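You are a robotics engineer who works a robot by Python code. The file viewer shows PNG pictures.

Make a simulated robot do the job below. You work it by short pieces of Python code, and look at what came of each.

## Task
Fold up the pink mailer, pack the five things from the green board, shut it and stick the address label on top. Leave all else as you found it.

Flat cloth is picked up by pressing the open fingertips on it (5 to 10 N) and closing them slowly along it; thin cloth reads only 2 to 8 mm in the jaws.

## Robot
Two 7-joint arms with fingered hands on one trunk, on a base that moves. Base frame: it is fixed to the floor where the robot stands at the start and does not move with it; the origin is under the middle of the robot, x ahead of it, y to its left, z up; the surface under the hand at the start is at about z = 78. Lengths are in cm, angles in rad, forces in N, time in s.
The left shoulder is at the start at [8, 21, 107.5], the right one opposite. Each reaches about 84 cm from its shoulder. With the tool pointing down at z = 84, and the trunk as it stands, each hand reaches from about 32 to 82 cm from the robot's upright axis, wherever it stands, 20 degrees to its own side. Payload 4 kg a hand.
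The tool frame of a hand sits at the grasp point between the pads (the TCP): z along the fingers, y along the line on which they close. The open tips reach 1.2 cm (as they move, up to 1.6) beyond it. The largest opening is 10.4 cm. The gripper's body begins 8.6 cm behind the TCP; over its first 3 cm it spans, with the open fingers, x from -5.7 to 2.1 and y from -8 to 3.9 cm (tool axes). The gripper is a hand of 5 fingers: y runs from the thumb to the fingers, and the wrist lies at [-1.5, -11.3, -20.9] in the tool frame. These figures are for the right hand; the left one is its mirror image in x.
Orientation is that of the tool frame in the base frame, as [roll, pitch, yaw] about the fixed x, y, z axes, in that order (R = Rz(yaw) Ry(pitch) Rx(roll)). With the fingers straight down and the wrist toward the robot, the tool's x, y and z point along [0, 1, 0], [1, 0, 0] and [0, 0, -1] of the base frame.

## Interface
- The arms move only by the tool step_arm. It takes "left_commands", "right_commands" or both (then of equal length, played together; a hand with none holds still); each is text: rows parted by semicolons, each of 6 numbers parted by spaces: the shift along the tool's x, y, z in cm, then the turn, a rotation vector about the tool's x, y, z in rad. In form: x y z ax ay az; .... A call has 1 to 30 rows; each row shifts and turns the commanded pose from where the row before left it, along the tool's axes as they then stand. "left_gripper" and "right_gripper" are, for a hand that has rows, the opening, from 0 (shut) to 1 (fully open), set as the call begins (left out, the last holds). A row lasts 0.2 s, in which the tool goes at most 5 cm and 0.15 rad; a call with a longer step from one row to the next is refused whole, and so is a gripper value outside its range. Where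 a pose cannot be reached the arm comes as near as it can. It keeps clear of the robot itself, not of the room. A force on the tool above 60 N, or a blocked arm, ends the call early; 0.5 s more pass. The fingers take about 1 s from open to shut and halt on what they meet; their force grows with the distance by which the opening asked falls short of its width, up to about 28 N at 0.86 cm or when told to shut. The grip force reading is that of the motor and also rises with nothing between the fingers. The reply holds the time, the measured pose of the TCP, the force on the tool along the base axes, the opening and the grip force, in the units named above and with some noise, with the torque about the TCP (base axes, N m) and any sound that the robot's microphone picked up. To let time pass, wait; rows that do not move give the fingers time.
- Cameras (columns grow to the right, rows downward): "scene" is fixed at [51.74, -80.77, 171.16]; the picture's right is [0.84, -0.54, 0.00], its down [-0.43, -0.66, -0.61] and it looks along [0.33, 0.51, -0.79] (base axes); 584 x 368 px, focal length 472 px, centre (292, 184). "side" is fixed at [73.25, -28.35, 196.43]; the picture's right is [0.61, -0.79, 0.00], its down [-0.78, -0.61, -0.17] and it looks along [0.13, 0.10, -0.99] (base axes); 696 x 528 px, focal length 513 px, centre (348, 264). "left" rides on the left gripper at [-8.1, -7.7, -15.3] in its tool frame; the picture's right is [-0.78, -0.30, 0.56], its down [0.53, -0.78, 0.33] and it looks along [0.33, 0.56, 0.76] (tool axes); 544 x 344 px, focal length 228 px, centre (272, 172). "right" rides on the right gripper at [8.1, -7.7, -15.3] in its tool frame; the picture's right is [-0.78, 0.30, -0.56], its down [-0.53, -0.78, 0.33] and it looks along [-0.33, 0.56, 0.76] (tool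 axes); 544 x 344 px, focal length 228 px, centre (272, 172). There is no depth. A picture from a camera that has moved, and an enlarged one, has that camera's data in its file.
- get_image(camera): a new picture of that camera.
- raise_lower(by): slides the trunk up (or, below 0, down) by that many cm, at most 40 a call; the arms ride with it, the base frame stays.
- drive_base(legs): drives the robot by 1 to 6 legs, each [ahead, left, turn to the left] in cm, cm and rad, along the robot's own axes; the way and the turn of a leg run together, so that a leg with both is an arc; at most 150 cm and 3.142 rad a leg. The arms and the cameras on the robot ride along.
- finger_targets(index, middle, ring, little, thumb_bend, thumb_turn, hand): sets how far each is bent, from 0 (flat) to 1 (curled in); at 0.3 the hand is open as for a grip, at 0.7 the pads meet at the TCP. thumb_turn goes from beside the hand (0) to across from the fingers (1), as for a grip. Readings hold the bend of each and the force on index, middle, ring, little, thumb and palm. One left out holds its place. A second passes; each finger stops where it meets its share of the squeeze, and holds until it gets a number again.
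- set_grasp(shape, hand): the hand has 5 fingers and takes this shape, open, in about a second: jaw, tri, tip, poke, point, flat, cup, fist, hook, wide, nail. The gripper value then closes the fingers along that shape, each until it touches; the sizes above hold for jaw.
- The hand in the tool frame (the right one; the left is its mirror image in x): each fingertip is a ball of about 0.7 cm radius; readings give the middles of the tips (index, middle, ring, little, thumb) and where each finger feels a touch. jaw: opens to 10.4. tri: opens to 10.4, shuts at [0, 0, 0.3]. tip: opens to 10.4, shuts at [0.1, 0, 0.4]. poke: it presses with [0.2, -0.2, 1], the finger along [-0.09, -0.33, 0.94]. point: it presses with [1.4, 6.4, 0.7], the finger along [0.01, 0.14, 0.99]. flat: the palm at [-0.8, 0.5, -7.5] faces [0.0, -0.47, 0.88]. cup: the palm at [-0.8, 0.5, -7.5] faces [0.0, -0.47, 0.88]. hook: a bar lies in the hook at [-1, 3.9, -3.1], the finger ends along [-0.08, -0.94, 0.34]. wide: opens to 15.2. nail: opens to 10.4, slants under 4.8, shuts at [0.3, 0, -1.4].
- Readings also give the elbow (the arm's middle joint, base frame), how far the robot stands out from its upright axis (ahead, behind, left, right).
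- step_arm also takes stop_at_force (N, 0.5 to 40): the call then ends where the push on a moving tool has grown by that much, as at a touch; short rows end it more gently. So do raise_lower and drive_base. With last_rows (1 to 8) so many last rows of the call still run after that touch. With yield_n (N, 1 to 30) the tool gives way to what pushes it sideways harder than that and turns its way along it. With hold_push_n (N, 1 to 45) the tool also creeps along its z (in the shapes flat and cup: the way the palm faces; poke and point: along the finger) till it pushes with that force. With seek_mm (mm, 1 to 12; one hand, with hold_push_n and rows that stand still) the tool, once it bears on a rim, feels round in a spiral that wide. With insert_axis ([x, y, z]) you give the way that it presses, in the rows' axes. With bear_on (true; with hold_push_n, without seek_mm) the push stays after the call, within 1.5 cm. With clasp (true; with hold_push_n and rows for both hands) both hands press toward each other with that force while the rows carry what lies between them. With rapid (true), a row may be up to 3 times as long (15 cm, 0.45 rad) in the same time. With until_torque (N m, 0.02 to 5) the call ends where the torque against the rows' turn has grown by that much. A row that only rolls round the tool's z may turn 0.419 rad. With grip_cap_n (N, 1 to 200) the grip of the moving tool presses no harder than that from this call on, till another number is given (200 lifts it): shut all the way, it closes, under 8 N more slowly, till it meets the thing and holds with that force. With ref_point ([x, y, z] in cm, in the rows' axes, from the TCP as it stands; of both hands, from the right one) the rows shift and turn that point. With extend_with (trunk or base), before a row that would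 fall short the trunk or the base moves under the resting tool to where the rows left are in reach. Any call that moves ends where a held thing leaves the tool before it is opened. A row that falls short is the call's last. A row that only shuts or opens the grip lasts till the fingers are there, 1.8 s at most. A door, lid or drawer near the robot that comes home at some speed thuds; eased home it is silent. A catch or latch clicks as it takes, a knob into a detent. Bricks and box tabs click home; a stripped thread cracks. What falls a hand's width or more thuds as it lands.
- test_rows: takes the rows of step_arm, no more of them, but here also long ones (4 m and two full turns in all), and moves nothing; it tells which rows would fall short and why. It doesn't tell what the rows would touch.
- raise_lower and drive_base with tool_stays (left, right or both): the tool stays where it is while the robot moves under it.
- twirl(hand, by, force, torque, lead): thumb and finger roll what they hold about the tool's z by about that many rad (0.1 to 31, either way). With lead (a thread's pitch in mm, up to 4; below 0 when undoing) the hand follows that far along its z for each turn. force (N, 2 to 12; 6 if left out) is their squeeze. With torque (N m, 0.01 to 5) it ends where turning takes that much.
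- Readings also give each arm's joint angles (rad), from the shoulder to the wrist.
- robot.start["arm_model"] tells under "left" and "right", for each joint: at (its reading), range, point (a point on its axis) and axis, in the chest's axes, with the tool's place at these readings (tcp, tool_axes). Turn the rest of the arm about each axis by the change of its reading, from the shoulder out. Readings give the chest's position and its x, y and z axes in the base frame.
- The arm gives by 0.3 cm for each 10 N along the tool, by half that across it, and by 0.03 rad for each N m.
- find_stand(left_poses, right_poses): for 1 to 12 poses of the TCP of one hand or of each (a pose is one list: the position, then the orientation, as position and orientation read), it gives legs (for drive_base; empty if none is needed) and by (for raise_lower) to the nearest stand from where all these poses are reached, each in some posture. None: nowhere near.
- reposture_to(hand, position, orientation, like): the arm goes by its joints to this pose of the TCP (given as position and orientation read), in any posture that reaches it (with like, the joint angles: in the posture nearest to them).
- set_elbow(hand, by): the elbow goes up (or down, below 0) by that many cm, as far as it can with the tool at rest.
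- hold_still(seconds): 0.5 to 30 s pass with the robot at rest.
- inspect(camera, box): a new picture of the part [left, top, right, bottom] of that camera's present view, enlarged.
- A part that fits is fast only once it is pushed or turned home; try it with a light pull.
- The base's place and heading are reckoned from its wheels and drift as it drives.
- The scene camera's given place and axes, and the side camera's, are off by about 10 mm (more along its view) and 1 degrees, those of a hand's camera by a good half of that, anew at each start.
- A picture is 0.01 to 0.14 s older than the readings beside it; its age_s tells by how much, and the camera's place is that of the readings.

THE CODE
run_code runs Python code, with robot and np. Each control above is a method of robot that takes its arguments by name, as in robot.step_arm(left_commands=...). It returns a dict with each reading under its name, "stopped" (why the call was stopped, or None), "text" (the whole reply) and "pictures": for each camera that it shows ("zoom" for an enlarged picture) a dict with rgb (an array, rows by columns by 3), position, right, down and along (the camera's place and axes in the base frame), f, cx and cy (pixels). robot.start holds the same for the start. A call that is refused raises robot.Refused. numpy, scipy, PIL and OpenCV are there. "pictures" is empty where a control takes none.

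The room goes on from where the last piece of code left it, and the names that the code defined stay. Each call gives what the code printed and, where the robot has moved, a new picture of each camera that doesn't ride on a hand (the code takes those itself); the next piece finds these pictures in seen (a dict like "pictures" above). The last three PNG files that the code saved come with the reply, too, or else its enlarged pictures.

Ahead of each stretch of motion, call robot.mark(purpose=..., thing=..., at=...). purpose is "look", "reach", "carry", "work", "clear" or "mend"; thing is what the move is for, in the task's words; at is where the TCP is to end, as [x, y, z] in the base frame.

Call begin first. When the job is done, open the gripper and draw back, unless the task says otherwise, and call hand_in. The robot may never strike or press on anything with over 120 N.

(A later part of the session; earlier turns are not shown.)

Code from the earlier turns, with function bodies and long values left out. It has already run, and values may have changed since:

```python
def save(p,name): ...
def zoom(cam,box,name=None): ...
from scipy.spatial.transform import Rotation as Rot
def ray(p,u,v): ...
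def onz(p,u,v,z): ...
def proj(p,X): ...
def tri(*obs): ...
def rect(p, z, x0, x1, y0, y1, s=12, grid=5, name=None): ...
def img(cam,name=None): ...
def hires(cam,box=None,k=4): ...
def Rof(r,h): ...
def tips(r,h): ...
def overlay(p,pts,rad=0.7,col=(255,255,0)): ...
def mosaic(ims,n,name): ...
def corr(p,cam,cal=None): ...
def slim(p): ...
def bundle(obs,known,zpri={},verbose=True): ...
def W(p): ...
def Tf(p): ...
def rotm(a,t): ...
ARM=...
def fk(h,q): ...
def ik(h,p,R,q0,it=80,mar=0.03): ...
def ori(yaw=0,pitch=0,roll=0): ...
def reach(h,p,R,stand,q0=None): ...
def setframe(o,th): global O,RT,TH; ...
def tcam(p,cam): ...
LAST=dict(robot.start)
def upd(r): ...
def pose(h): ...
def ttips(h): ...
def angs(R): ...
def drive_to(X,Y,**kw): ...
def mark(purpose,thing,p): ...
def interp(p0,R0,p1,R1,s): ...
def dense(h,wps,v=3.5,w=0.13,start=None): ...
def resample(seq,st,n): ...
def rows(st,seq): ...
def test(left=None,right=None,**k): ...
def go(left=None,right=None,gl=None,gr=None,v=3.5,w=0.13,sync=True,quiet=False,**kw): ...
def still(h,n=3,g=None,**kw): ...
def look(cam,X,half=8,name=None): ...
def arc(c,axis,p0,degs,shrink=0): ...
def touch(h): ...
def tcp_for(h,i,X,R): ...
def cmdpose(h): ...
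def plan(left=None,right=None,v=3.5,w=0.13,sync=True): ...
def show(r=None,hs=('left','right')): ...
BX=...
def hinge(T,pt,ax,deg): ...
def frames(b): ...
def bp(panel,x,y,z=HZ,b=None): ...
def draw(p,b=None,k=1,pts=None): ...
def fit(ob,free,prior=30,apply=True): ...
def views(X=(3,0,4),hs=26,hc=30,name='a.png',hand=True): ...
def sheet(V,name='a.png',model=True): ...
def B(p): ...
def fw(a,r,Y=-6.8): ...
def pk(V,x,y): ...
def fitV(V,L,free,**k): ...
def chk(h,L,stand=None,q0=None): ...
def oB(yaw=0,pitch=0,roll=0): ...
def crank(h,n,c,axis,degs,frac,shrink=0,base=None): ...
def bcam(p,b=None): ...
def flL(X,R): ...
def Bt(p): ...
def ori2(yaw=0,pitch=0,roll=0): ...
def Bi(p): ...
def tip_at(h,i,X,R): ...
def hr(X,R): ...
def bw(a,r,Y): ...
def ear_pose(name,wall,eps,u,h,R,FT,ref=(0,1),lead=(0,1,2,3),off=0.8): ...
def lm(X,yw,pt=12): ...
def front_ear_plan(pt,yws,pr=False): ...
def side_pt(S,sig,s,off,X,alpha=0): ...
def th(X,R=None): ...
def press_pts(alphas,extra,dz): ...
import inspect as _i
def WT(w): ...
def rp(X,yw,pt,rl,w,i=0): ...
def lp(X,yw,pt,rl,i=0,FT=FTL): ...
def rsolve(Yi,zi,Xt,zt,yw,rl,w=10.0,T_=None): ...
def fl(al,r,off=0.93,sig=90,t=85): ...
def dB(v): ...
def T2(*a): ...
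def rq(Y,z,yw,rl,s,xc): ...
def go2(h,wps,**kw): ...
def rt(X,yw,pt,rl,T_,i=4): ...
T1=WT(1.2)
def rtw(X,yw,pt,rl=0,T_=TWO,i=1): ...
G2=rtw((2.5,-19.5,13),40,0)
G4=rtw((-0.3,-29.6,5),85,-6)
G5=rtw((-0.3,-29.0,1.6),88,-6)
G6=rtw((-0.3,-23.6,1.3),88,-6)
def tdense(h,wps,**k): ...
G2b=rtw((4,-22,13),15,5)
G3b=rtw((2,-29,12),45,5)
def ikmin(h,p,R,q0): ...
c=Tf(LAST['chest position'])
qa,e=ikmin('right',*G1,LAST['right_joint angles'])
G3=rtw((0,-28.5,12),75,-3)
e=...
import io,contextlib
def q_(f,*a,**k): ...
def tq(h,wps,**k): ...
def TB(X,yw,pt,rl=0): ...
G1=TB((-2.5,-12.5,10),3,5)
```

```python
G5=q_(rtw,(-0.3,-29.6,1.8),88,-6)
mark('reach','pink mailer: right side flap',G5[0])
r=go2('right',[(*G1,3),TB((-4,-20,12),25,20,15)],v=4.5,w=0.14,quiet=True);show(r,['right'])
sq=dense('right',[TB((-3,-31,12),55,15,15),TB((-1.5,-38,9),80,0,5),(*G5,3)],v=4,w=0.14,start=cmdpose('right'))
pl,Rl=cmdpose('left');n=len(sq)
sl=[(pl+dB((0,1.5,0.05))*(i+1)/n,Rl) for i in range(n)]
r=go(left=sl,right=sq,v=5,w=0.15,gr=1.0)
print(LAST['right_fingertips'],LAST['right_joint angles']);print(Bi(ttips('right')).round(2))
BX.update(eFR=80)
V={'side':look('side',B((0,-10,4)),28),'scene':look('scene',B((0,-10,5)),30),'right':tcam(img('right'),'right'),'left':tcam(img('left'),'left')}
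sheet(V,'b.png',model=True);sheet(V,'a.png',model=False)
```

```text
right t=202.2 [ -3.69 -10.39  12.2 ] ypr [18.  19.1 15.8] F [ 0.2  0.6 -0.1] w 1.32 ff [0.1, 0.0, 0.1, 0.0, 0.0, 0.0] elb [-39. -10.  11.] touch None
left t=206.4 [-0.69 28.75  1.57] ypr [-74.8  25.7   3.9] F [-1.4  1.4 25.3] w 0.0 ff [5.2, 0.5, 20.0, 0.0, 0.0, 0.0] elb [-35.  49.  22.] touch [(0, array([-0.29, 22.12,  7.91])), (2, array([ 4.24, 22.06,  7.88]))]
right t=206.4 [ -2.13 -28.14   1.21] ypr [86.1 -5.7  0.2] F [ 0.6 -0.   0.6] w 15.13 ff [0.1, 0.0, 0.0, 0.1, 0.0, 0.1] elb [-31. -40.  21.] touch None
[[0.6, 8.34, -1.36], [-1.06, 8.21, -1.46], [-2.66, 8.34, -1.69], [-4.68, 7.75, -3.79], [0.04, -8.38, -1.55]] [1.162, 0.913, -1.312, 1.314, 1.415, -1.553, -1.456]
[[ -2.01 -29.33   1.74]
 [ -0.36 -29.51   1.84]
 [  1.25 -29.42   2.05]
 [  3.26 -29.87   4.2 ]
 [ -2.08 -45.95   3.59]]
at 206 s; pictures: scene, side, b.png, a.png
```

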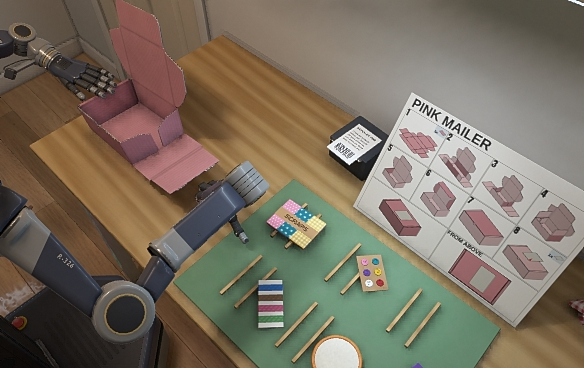

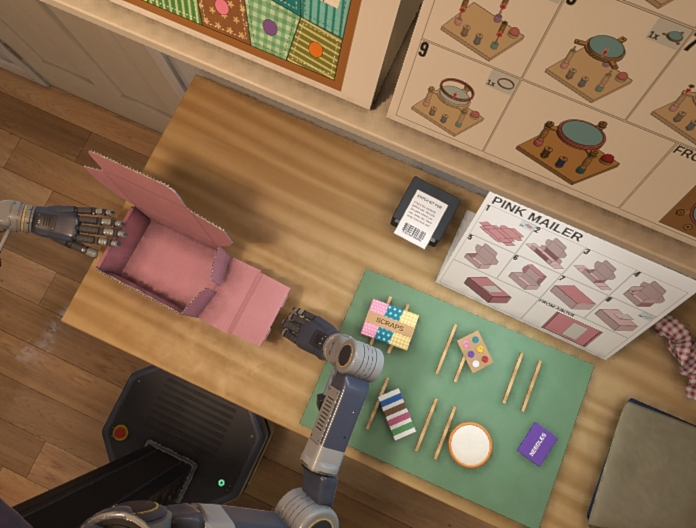

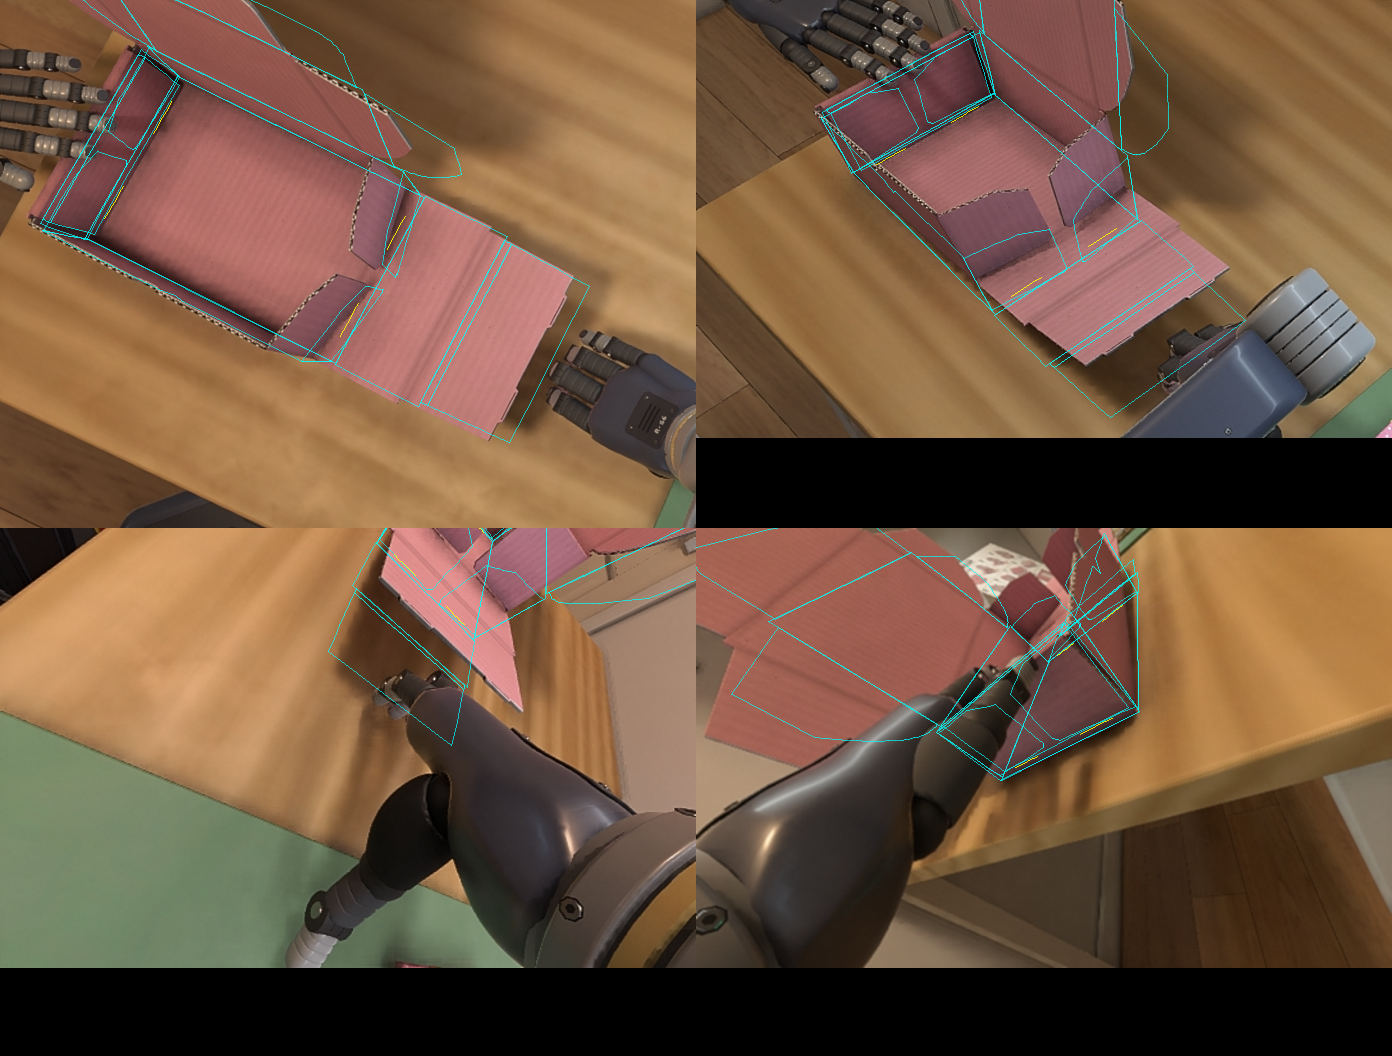

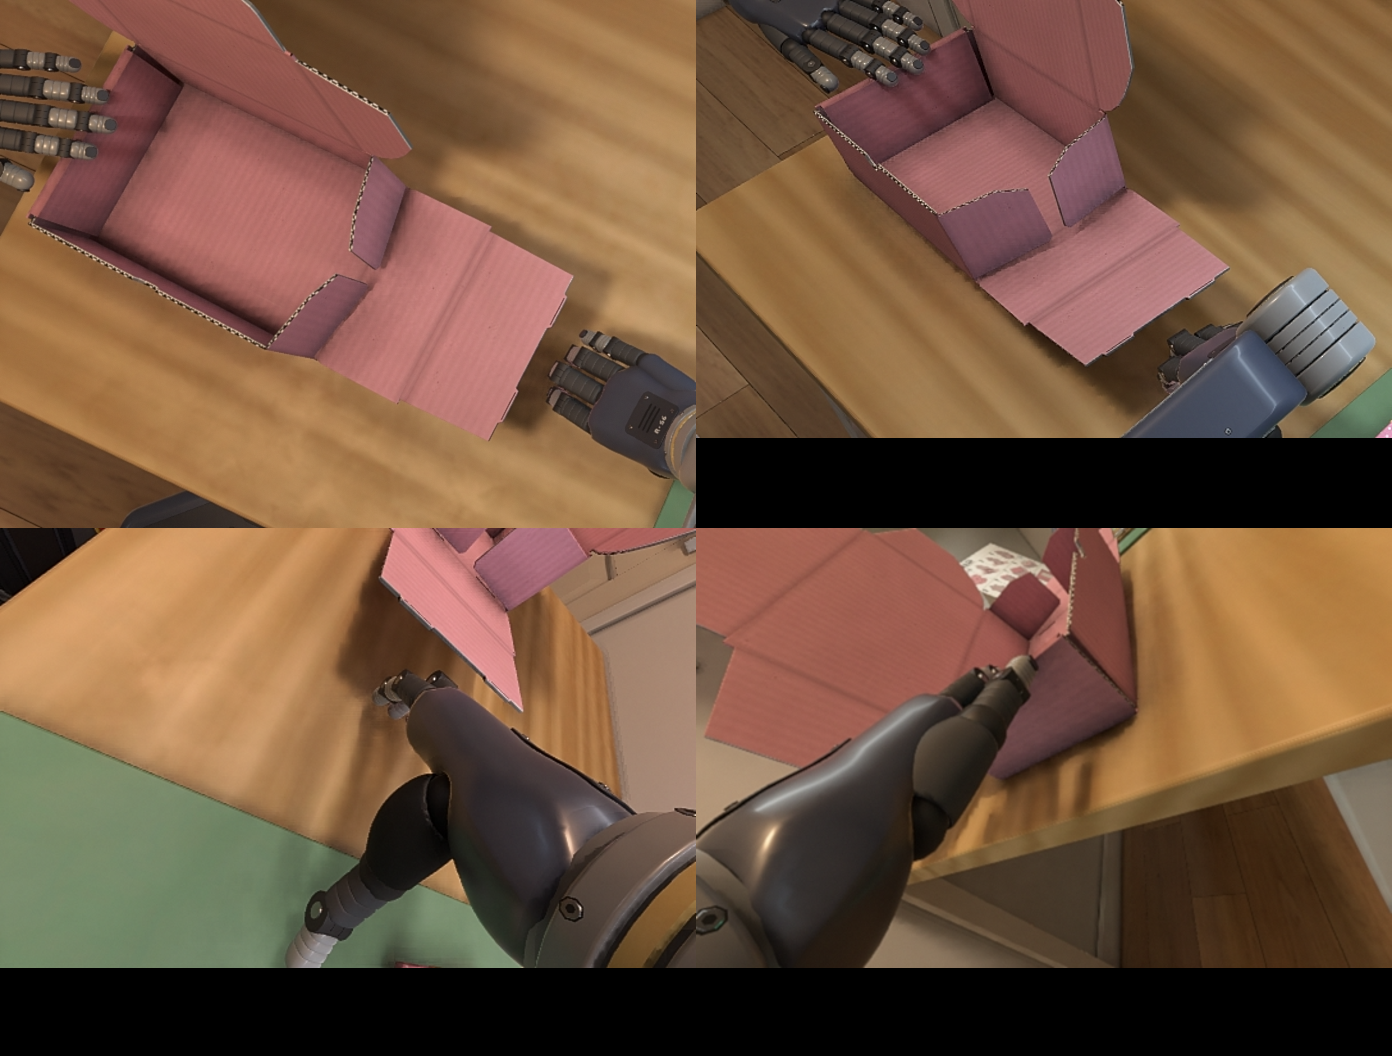

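```python
print(T2(pk(V,572,276),pk(V,1228,269),pk(V,522,712)));print(T2(pk(V,489,440),pk(V,1087,364),pk(V,381,577)))
BX0=dict(BX)
BX.update(rol=-9,z=1.8)
L=[(572,276,'uR',7.08,-27.74,.25),(1228,269,'uR',7.08,-27.74,.25),(522,712,'uR',7.08,-27.74,.25),(489,440,'uR',-7.08,-27.74,.25),(1087,364,'uR',-7.08,-27.74,.25),(381,577,'uR',-7.08,-27.74,.25),
(397,403,'sR',-7.82,-19.65,.25),(492,228,'sR',7.82,-19.65,.25),(268,346,'front',-15.35,-11.55),(939,214,'front',-15.35,-11.55),(372,158,'back',15.45,-11.55),(1105,114,'back',15.45,-11.55),(351,252,'eBR',13.55,-18.8),(1050,176,'eBR',13.55,-18.8),(1064,225,'eBR',8.2,-18.75),(337,275,'eFR',-13.55,-18.8),(1029,189,'eFR',-13.55,-18.8),(1050,239,'eFR',-8.2,-18.75),
(1136,712,'base',-7.8,11.9),(28,216,'sL',-7.82,19.65),(816,107,'sL',-7.82,19.65),(130,46,'sL',7.82,19.65),(316,357,'base',-7.7,-11.8),(978,281,'base',-7.7,-11.8)]
fitV(V,L,['x','y','z','yaw','rol','aF','aB','eFR','eBR','sR'])
print(bp('base',0,11.9,0))
BXT=dict(BX);BX.update(rol=0,z=0);BX['y']=float(bp('base',0,11.9,0,BXT)[1]-11.9);print(BX)
```

```text
(array([  6.74, -27.08,   7.07]), array([0.8, 0.5, 0.7]))
(array([ -7.34, -27.19,   7.3 ]), array([1.5, 1.1, 2.9]))
{'x': 0.65, 'y': 9.61, 'z': 2.03, 'yaw': -2.23, 'rol': -10.17, 'aF': 87.56, 'aB': 86.03, 'eFR': 78.72, 'eBR': 77.69, 'sR': 0.17} res(mm) [1.5 1.3 2.2 1.8 1.9 1.5 1.3 1.2 1.7 0.7 2.5 0.7 1.  1.  3.1 1.5 0.8 2.7 2.6 0.8 0.7 1.7 2.2 1.3]
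[ 1.11 21.32 -0.08]
{'x': 0.6514546163886905, 'y': 9.417896028688274, 'yaw': -2.22672074945088, 'aF': 87.56413524727105, 'aB': 86.02803968285443, 'eFL': 90, 'eFR': 78.71616382371458, 'eBL': 90, 'eBR': 77.69319489995644, 'sL': 90, 'sR': 0.16803146834520025, 'tL': 90, 'tR': 0, 'uL': 90, 'uR': 0, 'lid': -6, 'wL': 0, 'wR': 0, 'flap': 0, 'z': 0, 'pit': 0, 'rol': 0}
at 206 s; pictures: none, as the robot has not moved
```

```python
TWO=np.array(LAST['right_fingertips'])
PL=np.array([[8.3,-1.4,0.8],[8.5,-3.2,0.9],[6.9,-4.9,0.95]])  # y,z,radius of tip, DIP, PIP (wide open)
def sweepR(sig,al,s,pt,PLx=PL,ref=1,X=-1.4,yw=89,t=None):
    """right hand pose pushing the right wall (al=0) or flap; s measured from base crease (wall) or from hinge 2 (flap)"""
    sg=np.radians(sig);d=np.array([-np.cos(sg),np.sin(sg)]);o=np.array([-11.9,0.15])
    if al is not None:
        t=0.65*al if t is None else t;t=np.radians(min(t,100));o=o+7.75*d+0.65*np.array([-np.cos(sg+t),np.sin(sg+t)]);sg=sg+np.radians(al);d=np.array([-np.cos(sg),np.sin(sg)])
    n=np.array([-d[1],d[0]]);a=np.radians(pt)   # n: outward normal (towards the finger)
    Q=np.c_[PLx[:,0]*np.cos(a)+PLx[:,1]*np.sin(a),PLx[:,0]*np.sin(a)-PLx[:,1]*np.cos(a)]
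    c=o+s*d-Q[ref];gap=((c+Q-o)@n-PLx[:,2]-0.125);k=np.argmin(gap);c=c-n*gap[k]
    print(sig,al,'tcp',c.round(1),'contact',k,'s',((c+Q-o)@d).round(1),'tip',(c+Q[0]).round(1))
    return B((X,c[0],c[1])),ori2(BX['yaw']+yw,pt,0)
G6=rtw((-0.3,-23.9,1.3),88,-6)
sw=[sweepR(30,None,12.8,-5),sweepR(40,None,13.0,-4),sweepR(50,None,13.3,-2)]
mark('work','pink mailer: right side wall',sw[-1][0])
s1=dense('right',[(*G6,2.0)],start=cmdpose('right'));s2=[G6]*2+dense('right',[(*w,1.2) for w in sw],start=G6)
pl,Rl=cmdpose('left')
sl=[(pl,Rl)]*len(s1)+[(pl+dB((0,-1.62,-0.1))*min(1,(i+1)/3),Rl) for i in range(len(s2))]
r=go(left=sl,right=s1+s2,v=5,w=0.15)
BX.update(sR=50,eFR=88,eBR=88)
V={'side':look('side',B((0,-8,4)),26),'scene':look('scene',B((0,-8,5)),28),'right':tcam(img('right'),'right'),'left':tcam(img('left'),'left')}
sheet(V,'b.png',model=True);sheet(V,'a.png',model=False)
```

```text
[[-2.0, -24.0, 1.3], [1.3, -23.9, 1.7], [-2.0, -40.4, 3.2]]
30 None tcp [-32.7   2.4] contact 2 s [12.2 12.8 15. ] tip [-24.3   3.1]
40 None tcp [-31.5   4.8] contact 2 s [12.1 13.  15.3] tip [-23.2   5.6]
50 None tcp [-29.8   6.8] contact 1 s [12.1 13.3 15.6] tip [-21.5   7.9]
left t=209.5 [-0.72 27.28  1.5 ] ypr [-74.6  26.2   3.8] F [ 0.3  2.8 27.2] w 0.0 ff [5.8, 0.6, 20.6, 0.0, 0.1, 0.0] elb [-35.  49.  22.] touch [(0, array([-0.54, 21.1 ,  7.92])), (1, array([ 1.98, 20.77,  7.98])), (2, array([ 4.14, 20.82,  7.9 ]))]
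right t=209.5 [ -2.   -20.43   6.63] ypr [87.  -2.2 -0.1] F [ 1.2 -0.1 -0.4] w 15.13 ff [0.0, 0.9, 0.0, 0.1, 0.0, 0.0] elb [-29. -39.  21.] touch [(1, array([ -0.43, -11.92,  12.61]))]
at 210 s; pictures: scene, side, b.png, a.png
```

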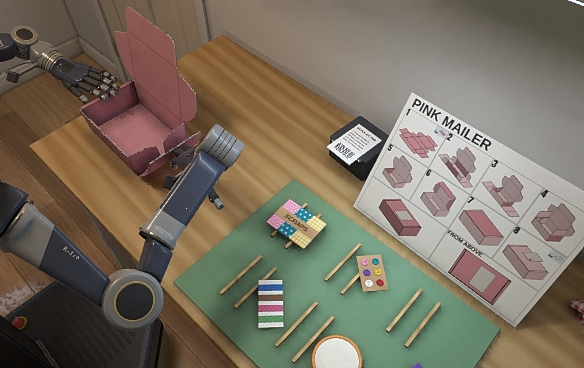

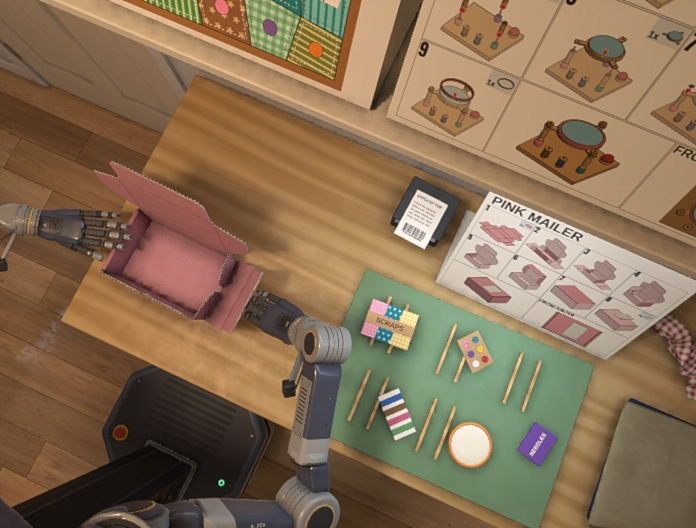

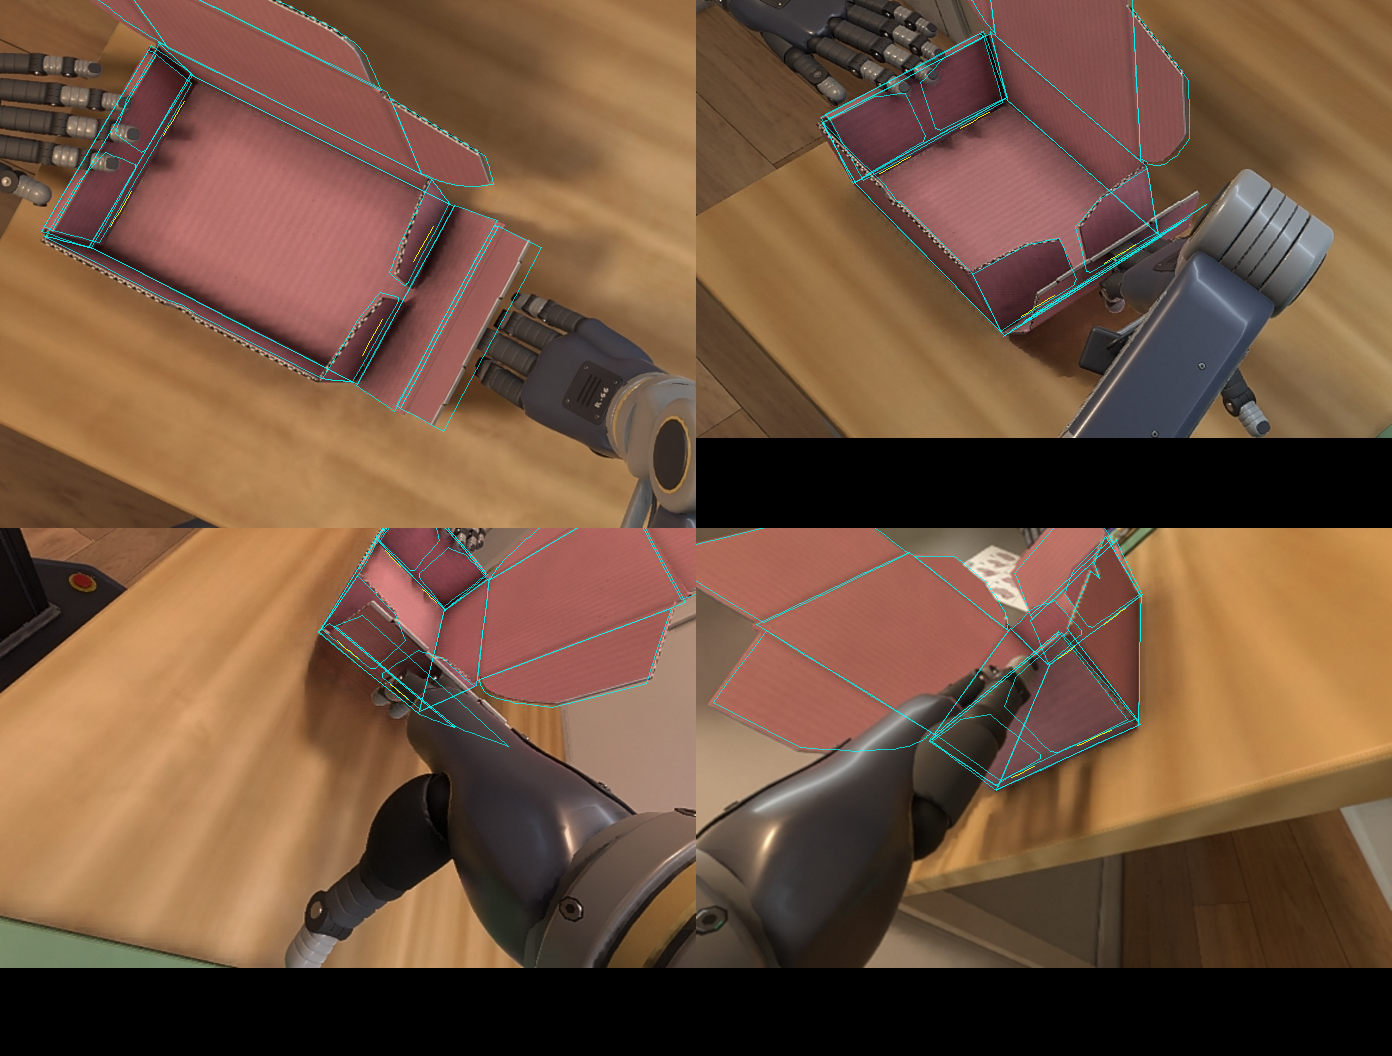

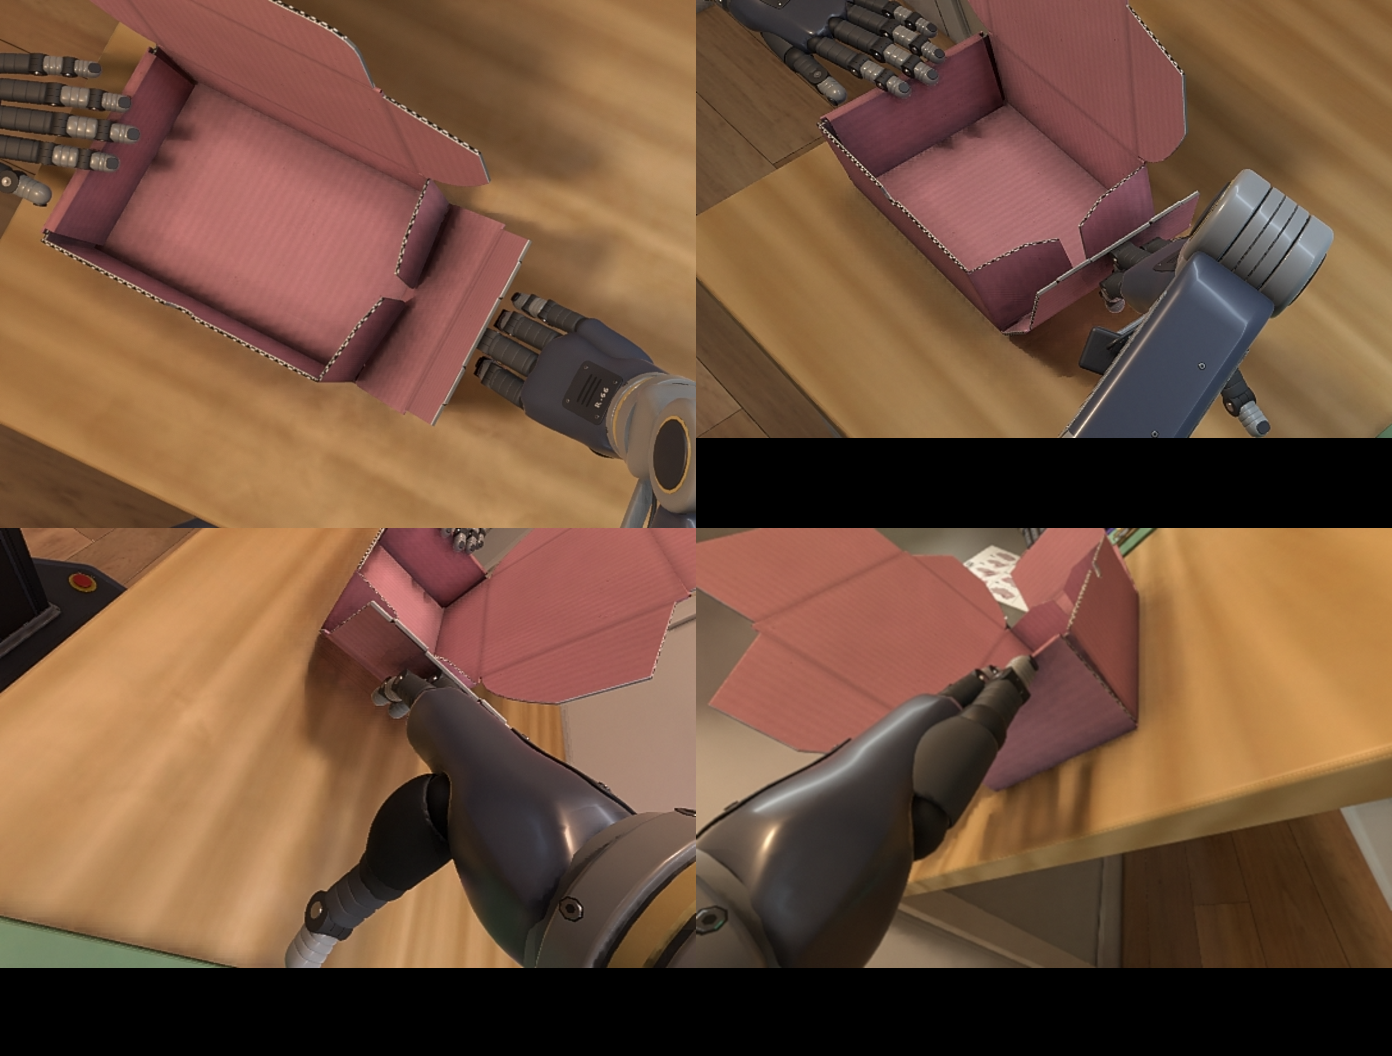

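```python
L=[(45,236,'front',-15.35,11.55),(320,380,'front',-15.35,-11.55),(969,271,'front',-15.35,-11.55),(427,180,'back',15.45,-11.55),(1143,164,'back',15.45,-11.55),(1005,334,'base',-7.7,-11.8),(1137,727,'base',-7.8,11.9),(149,49,'sL',7.82,19.65),(820,123,'sL',-7.82,19.65),
(405,413,'sR',-7.82,-19.65),(504,227,'sR',7.82,-19.65),(433,424,'uR',-7.08,-27.74),(529,241,'uR',7.08,-27.74),(1197,192,'uR',7.08,-27.74),(1038,293,'uR',-7.08,-27.74),(397,274,'eBR',13.55,-18.8),(384,299,'eFR',-13.55,-18.8),(1059,240,'eFR',-13.55,-18.8),(1081,231,'eBR',13.55,-18.8)]
fitV(V,L,['x','y','yaw','aF','aB','eFR','eBR','sR','tR'])
PL2=np.array([[3.95,0.35,.8],[5.2,-1.3,.9],[5.15,-4.4,1.0]])
sw=[sweepR(66,None,12.2,8,PL2),sweepR(78,None,12.6,14,PL2),sweepR(90,None,13.2,20,PL2),sweepR(90,20,5.6,22,PL2),sweepR(90,40,5.2,22,PL2,0),sweepR(90,60,5.7,20,PL2,0),sweepR(90,80,6.0,15,PL2,0),sweepR(90,100,6.0,8,PL2,0),sweepR(90,120,6.0,3,PL2,0)]
print(tq('right',[(*w,1.4) for w in sw]))
mark('work','pink mailer: right inner wall',sw[-1][0])
r=go2('right',[(*w,1.4) for w in sw[:6]],gr=6.5/15.2,stop_at_force=10)
show(hs=['left']);print(Bi(ttips('right')).round(2))
BX.update(sR=90,eFR=90,eBR=90,tR=40,uR=20)
V={'side':look('side',B((0,-6,4)),22),'scene':look('scene',B((0,-6,5)),24),'right':tcam(img('right'),'right'),'left':tcam(img('left'),'left')}
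sheet(V,'b.png',model=True)
```

```text
{'x': 0.66, 'y': 9.57, 'yaw': -2.07, 'aF': 86.33, 'aB': 86.96, 'eFR': 83.47, 'eBR': 82.32, 'sR': 43.03, 'tR': 19.89} res(mm) [2.6 0.7 1.7 1.2 1.7 1.3 2.1 3.2 5.2 1.5 2.2 1.9 1.2 1.4 0.9 1.6 2.2 1.5 0.6]
66 None tcp [-23.6   8.5] contact 2 s [11.  12.2 15.2] tip [-19.6   8.7]
78 None tcp [-20.3   9.7] contact 1 s [10.9 12.6 15.7] tip [-16.3  10.4]
90 None tcp [-17.4  10.3] contact 1 s [11.2 13.2 16.1] tip [-13.5  11.4]
90 20 tcp [-15.2  11. ] contact 0 s [3.5 5.6 7.9] tip [-11.4  12.2]
90 40 tcp [-12.8  11.9] contact 0 s [5.2 7.1 8.5] tip [-9.  13.1]
90 60 tcp [-10.8  11. ] contact 0 s [5.7 7.2 7.7] tip [-7.  12.1]
90 80 tcp [-9.5  9.6] contact 0 s [6.  7.1 6.8] tip [-5.6 10.3]
90 100 tcp [-9.2  7.8] contact 0 s [6.  6.7 5.7] tip [-5.2  8. ]
90 120 tcp [-9.6  6. ] contact 0 s [6.  6.1 4.4] tip [-5.6  5.8]
(23, 'every row is in reach')
right t=218.1 [-1.24 -1.15 11.15] ypr [87.2 20.3 -0.1] F [ 0.  -1.7  1. ] w 6.49 ff [1.7, 0.0, 0.0, 0.0, 0.0, 0.1] elb [-25. -34.  17.] touch [(0, array([-1.97,  3.38, 11.66]))]
left t=218.1 [-0.76 27.25  1.48] ypr [-74.6  25.9   3.8] F [-0.9  1.6 27.5] w 0.0 ff [6.4, 0.7, 20.1, 0.0, 0.0, 0.0] elb [-35.  49.  22.] touch [(0, array([-0.52, 21.07,  7.88])), (1, array([ 1.95, 20.74,  7.84])), (2, array([ 4.34, 20.68,  7.87]))]
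[[ -2.09  -6.8   12.17]
 [ -0.38  -6.97  12.18]
 [  1.25  -7.08  12.49]
 [  2.86  -7.31  13.84]
 [ -1.59 -14.48   9.44]]
at 218 s; pictures: scene, side, b.png
```

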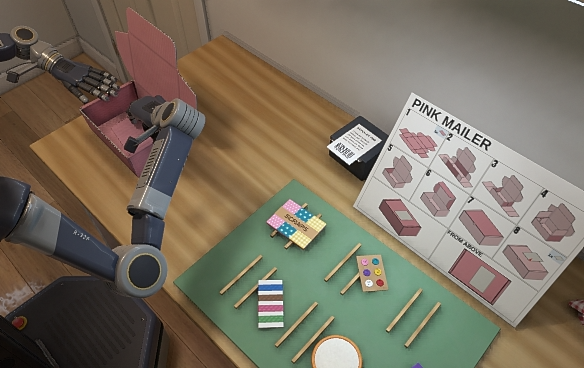

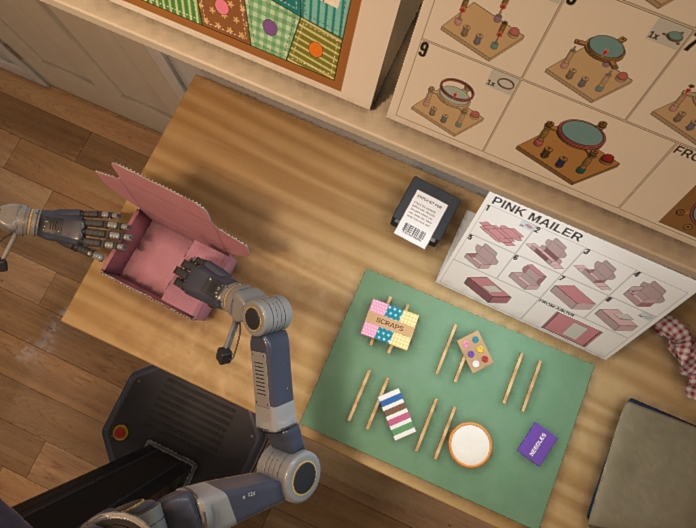

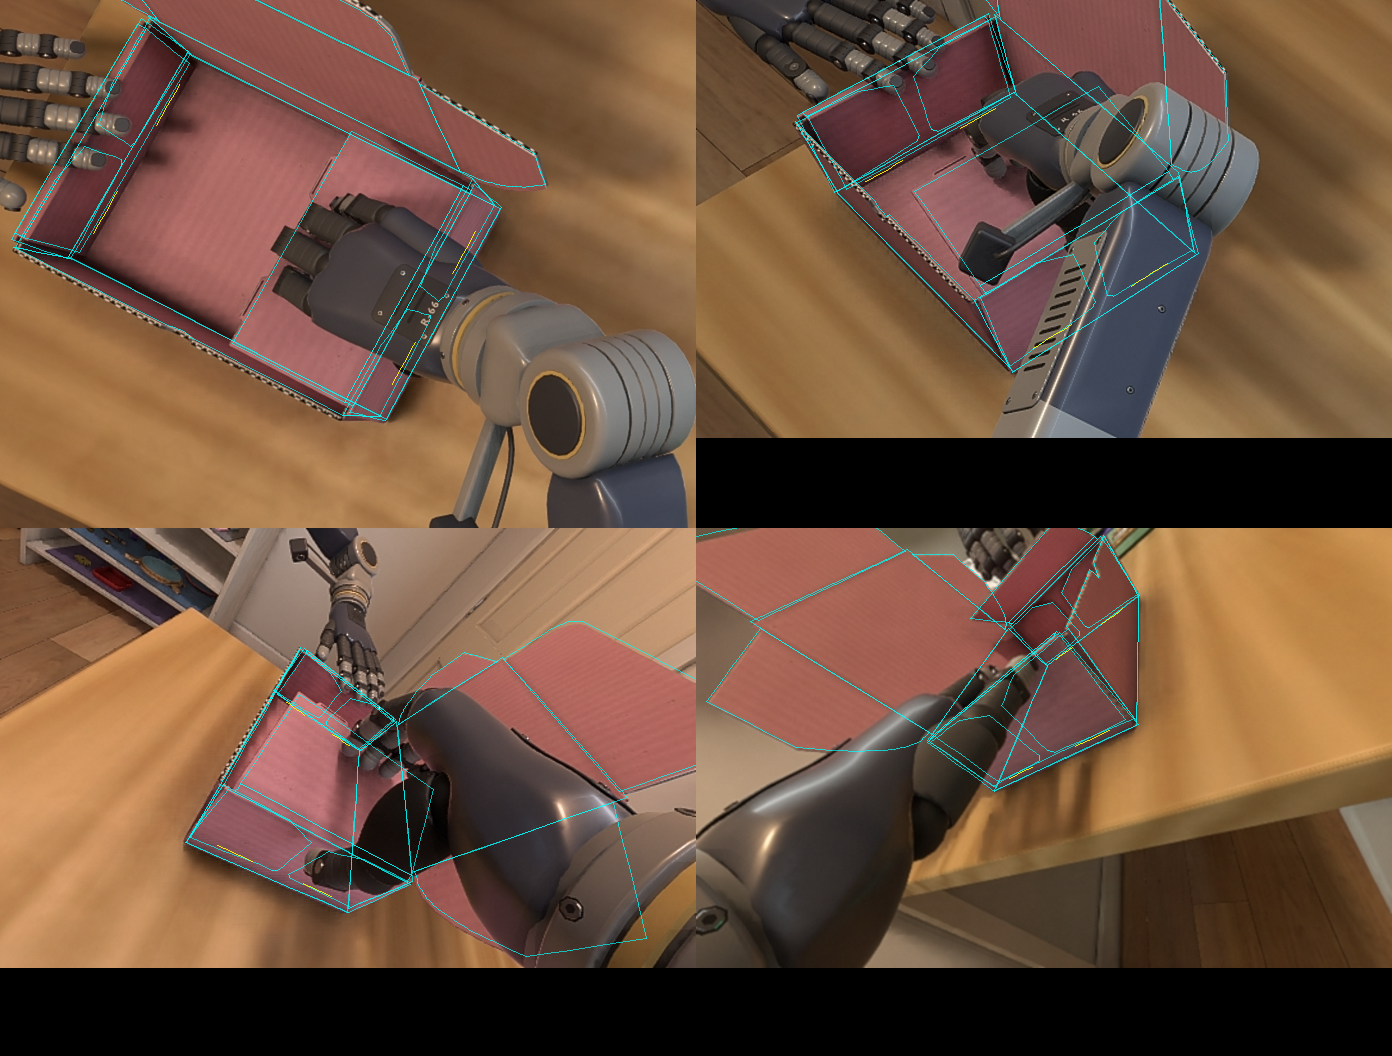

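```python
sw2=sw[6:]+[sweepR(90,138,6.2,1,PL2,0),sweepR(90,151,6.3,0,PL2,0),sweepR(90,160,6.35,0,PL2,0)]
print(tq('right',[(*w,1.2) for w in sw2]))
r=go2('right',[(*w,1.2) for w in sw2])
show(hs=['left']);print(Bi(ttips('right')).round(2))
BX.update(tR=100,uR=60)
V={'side':look('side',B((0,-6,4)),22),'scene':look('scene',B((0,-6,5)),24),'right':look('right',B((-3,-10,4)),14),'left':tcam(img('left'),'left')}
sheet(V,'b.png',model=True);sheet(V,'a.png',model=False)
```

```text
90 138 tcp [-10.4   4.2] contact 0 s [6.2 5.8 3.4] tip [-6.4  3.9]
90 151 tcp [-11.3   3.1] contact 0 s [6.3 5.5 2.7] tip [-7.4  2.7]
90 160 tcp [-12.2   2.5] contact 0 s [6.4 5.2 2.3] tip [-8.2  2.1]
(11, 'every row is in reach')
right t=220.8 [-1.1  -2.64  2.6 ] ypr [86.7  0.  -0.1] F [-0.7  1.9  1.1] w 6.62 ff [0.9, 1.0, 0.1, 0.1, 0.1, 0.0] elb [-23. -33.  19.] touch [(0, array([-1.4 ,  0.76,  1.96])), (1, array([0.16, 0.73, 1.96]))]
left t=220.8 [-0.75 27.24  1.48] ypr [-74.6  25.9   3.8] F [ 0.4 -0.8 28.1] w 9.61 ff [7.2, 0.7, 20.2, 0.1, 0.0, 0.0] elb [-35.  49.  22.] touch [(0, array([-0.35, 20.93,  7.86])), (1, array([ 1.97, 20.68,  7.83])), (2, array([ 4.3 , 20.71,  7.97]))]
[[ -1.88  -8.32   2.2 ]
 [ -0.15  -8.34   2.23]
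 [  1.48  -8.36   2.56]
 [  3.11  -8.11   3.9 ]
 [ -1.42 -16.33   2.28]]
at 221 s; pictures: scene, side, b.png, a.png
```

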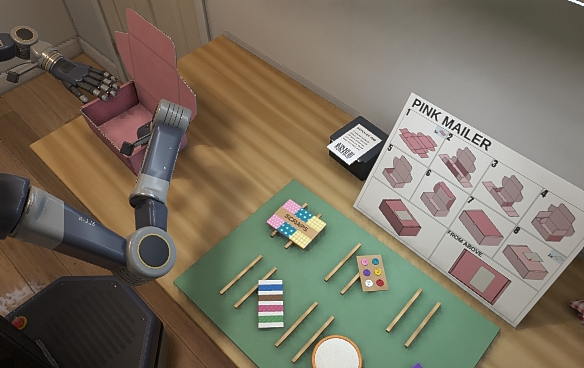

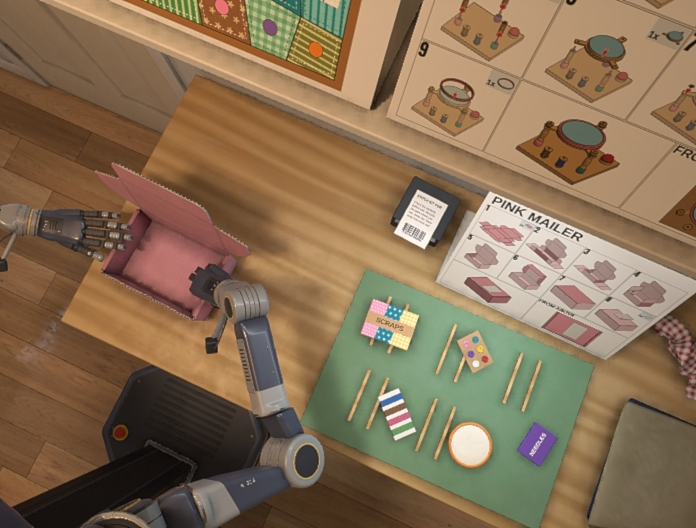

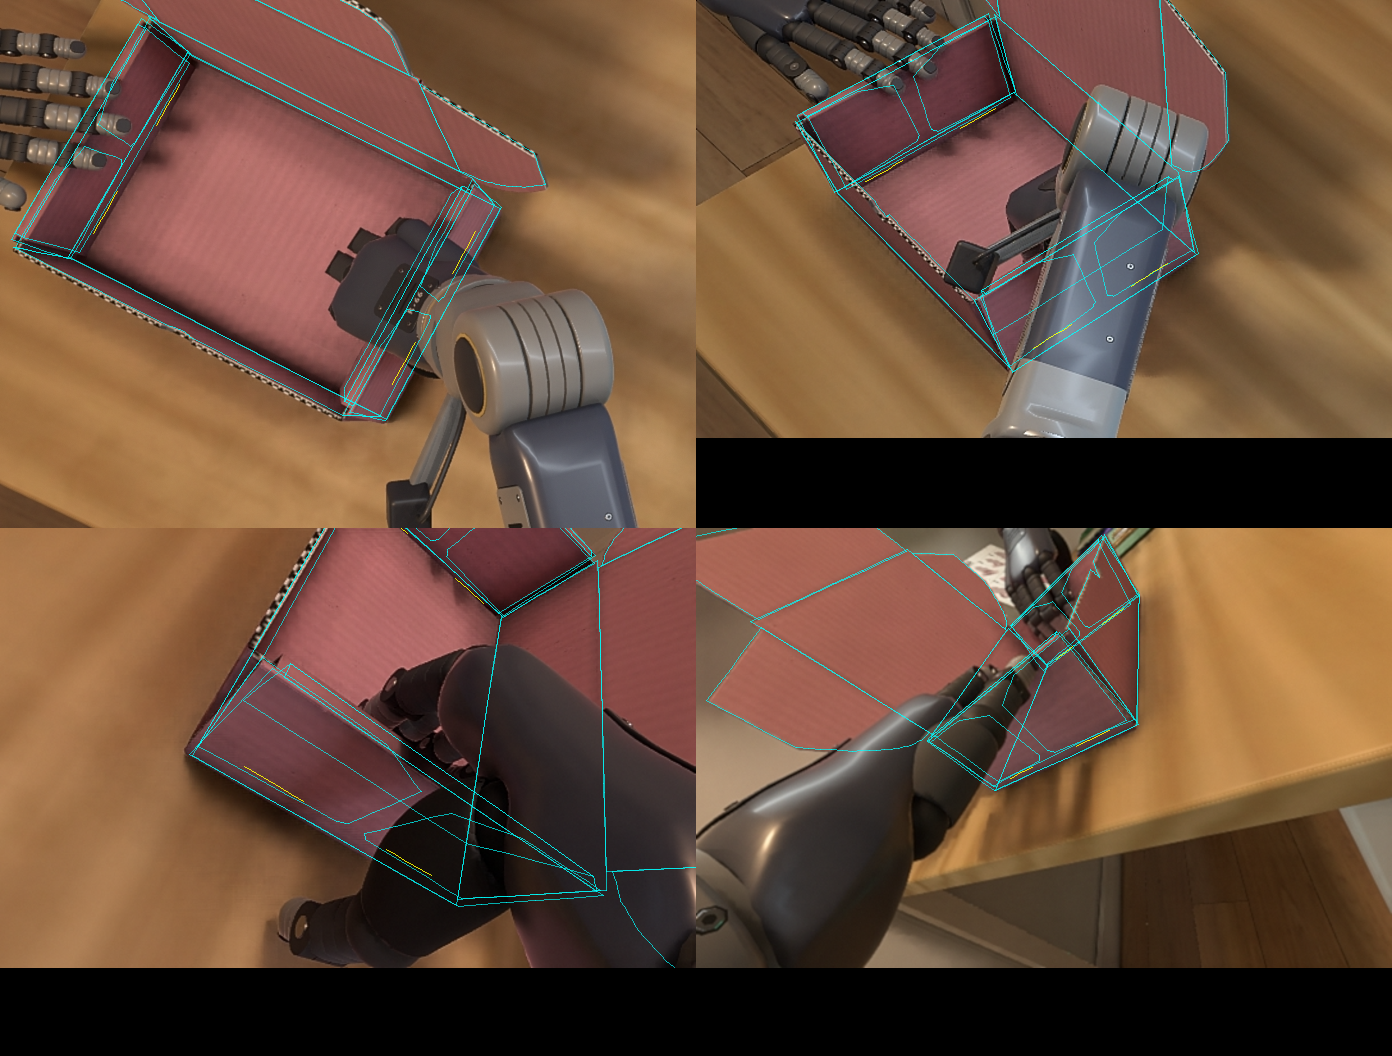

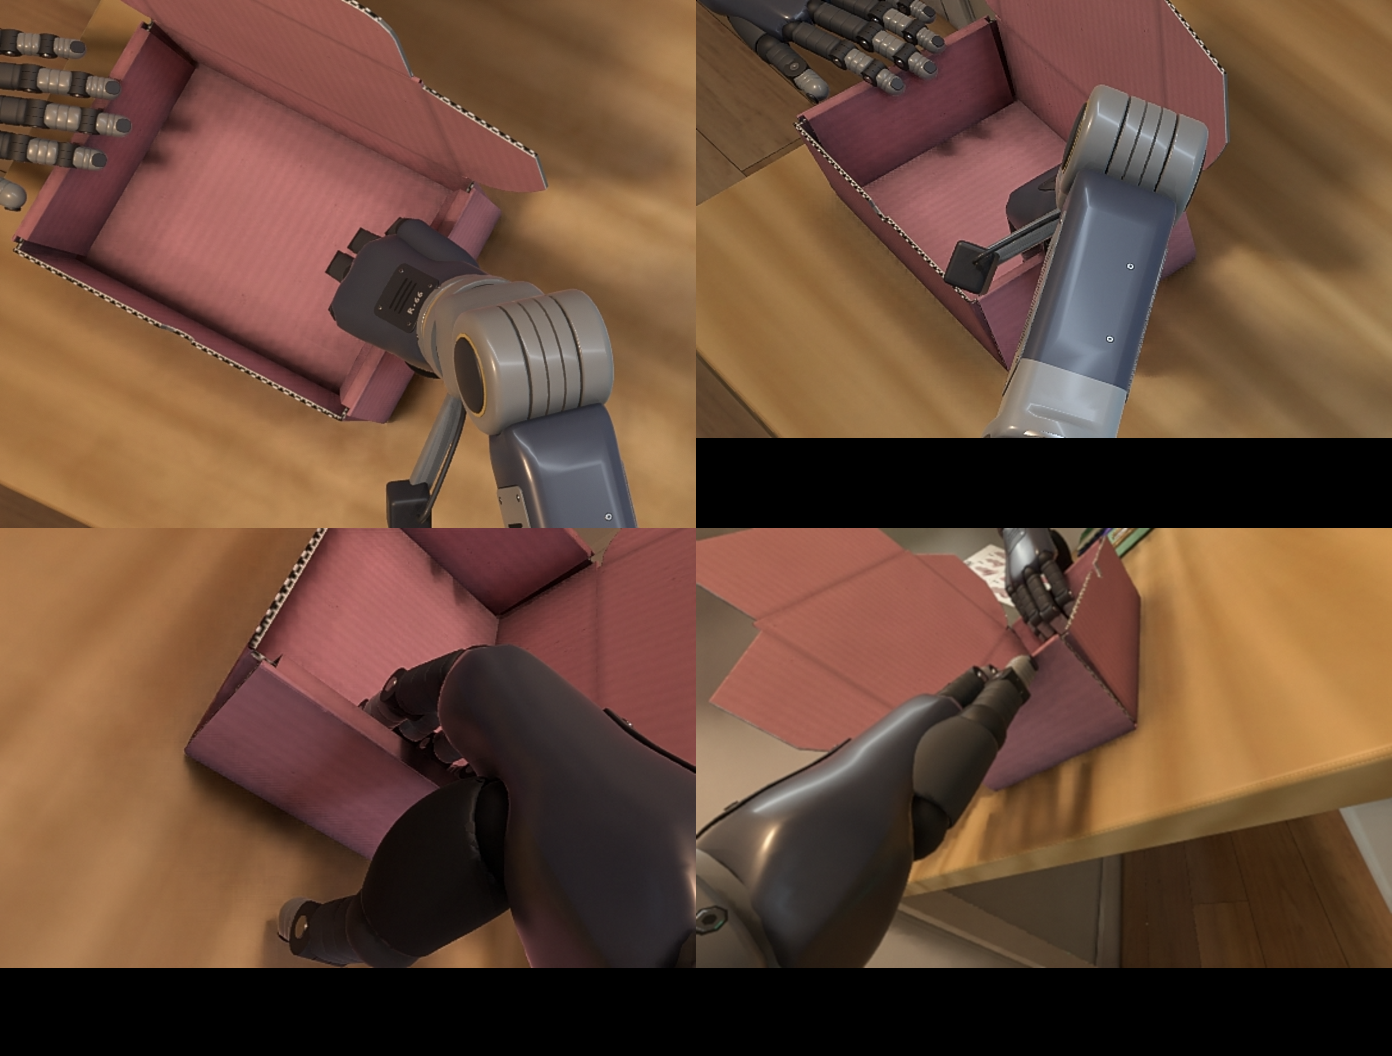

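```python
pr,Rr=cmdpose('right');t1=B((-1.4,-11.55,2.95))
r=go(right=[(pr+(t1-pr)*min(1,(i+1)/2),Rr) for i in range(6)],gr=0.0,v=5)
print(LAST['right_gripper_force'],Bi(ttips('right')).round(2))
if LAST['right_width']<1.2:
    r=upd(robot.step_arm(right_commands='0 0 0.25 0 0 0; 0 0 0.25 0 0 0; 0 0 0.2 0 0 0; 0 0 0 0 0 0'));show(r,['right'])
V={'side':look('side',B((0,-10,4)),12),'left':look('left',B((0,-11,2)),12),'right':look('right',B((-6,-11,6)),7),'scene':look('scene',B((0,-10,5)),14)}
sheet(V,'a.png',model=False)
```

```text
right t=223.2 [-1.15 -1.95  2.88] ypr [86.9 -0.1 -0.1] F [0.  1.4 0.4] w 5.51 ff [0.1, 0.7, 0.3, 0.8, 0.0, 0.0] elb [-22. -33.  19.] touch [(1, array([0.1 , 1.48, 2.17])), (3, array([3.28, 0.47, 3.95]))]
0.0 [[ -1.88  -6.36   2.48]
 [ -0.31  -7.47   2.48]
 [  1.37  -7.72   2.87]
 [  2.96  -8.61   4.13]
 [ -1.4  -13.58   2.63]]
at 224 s; pictures: scene, side, a.png
```

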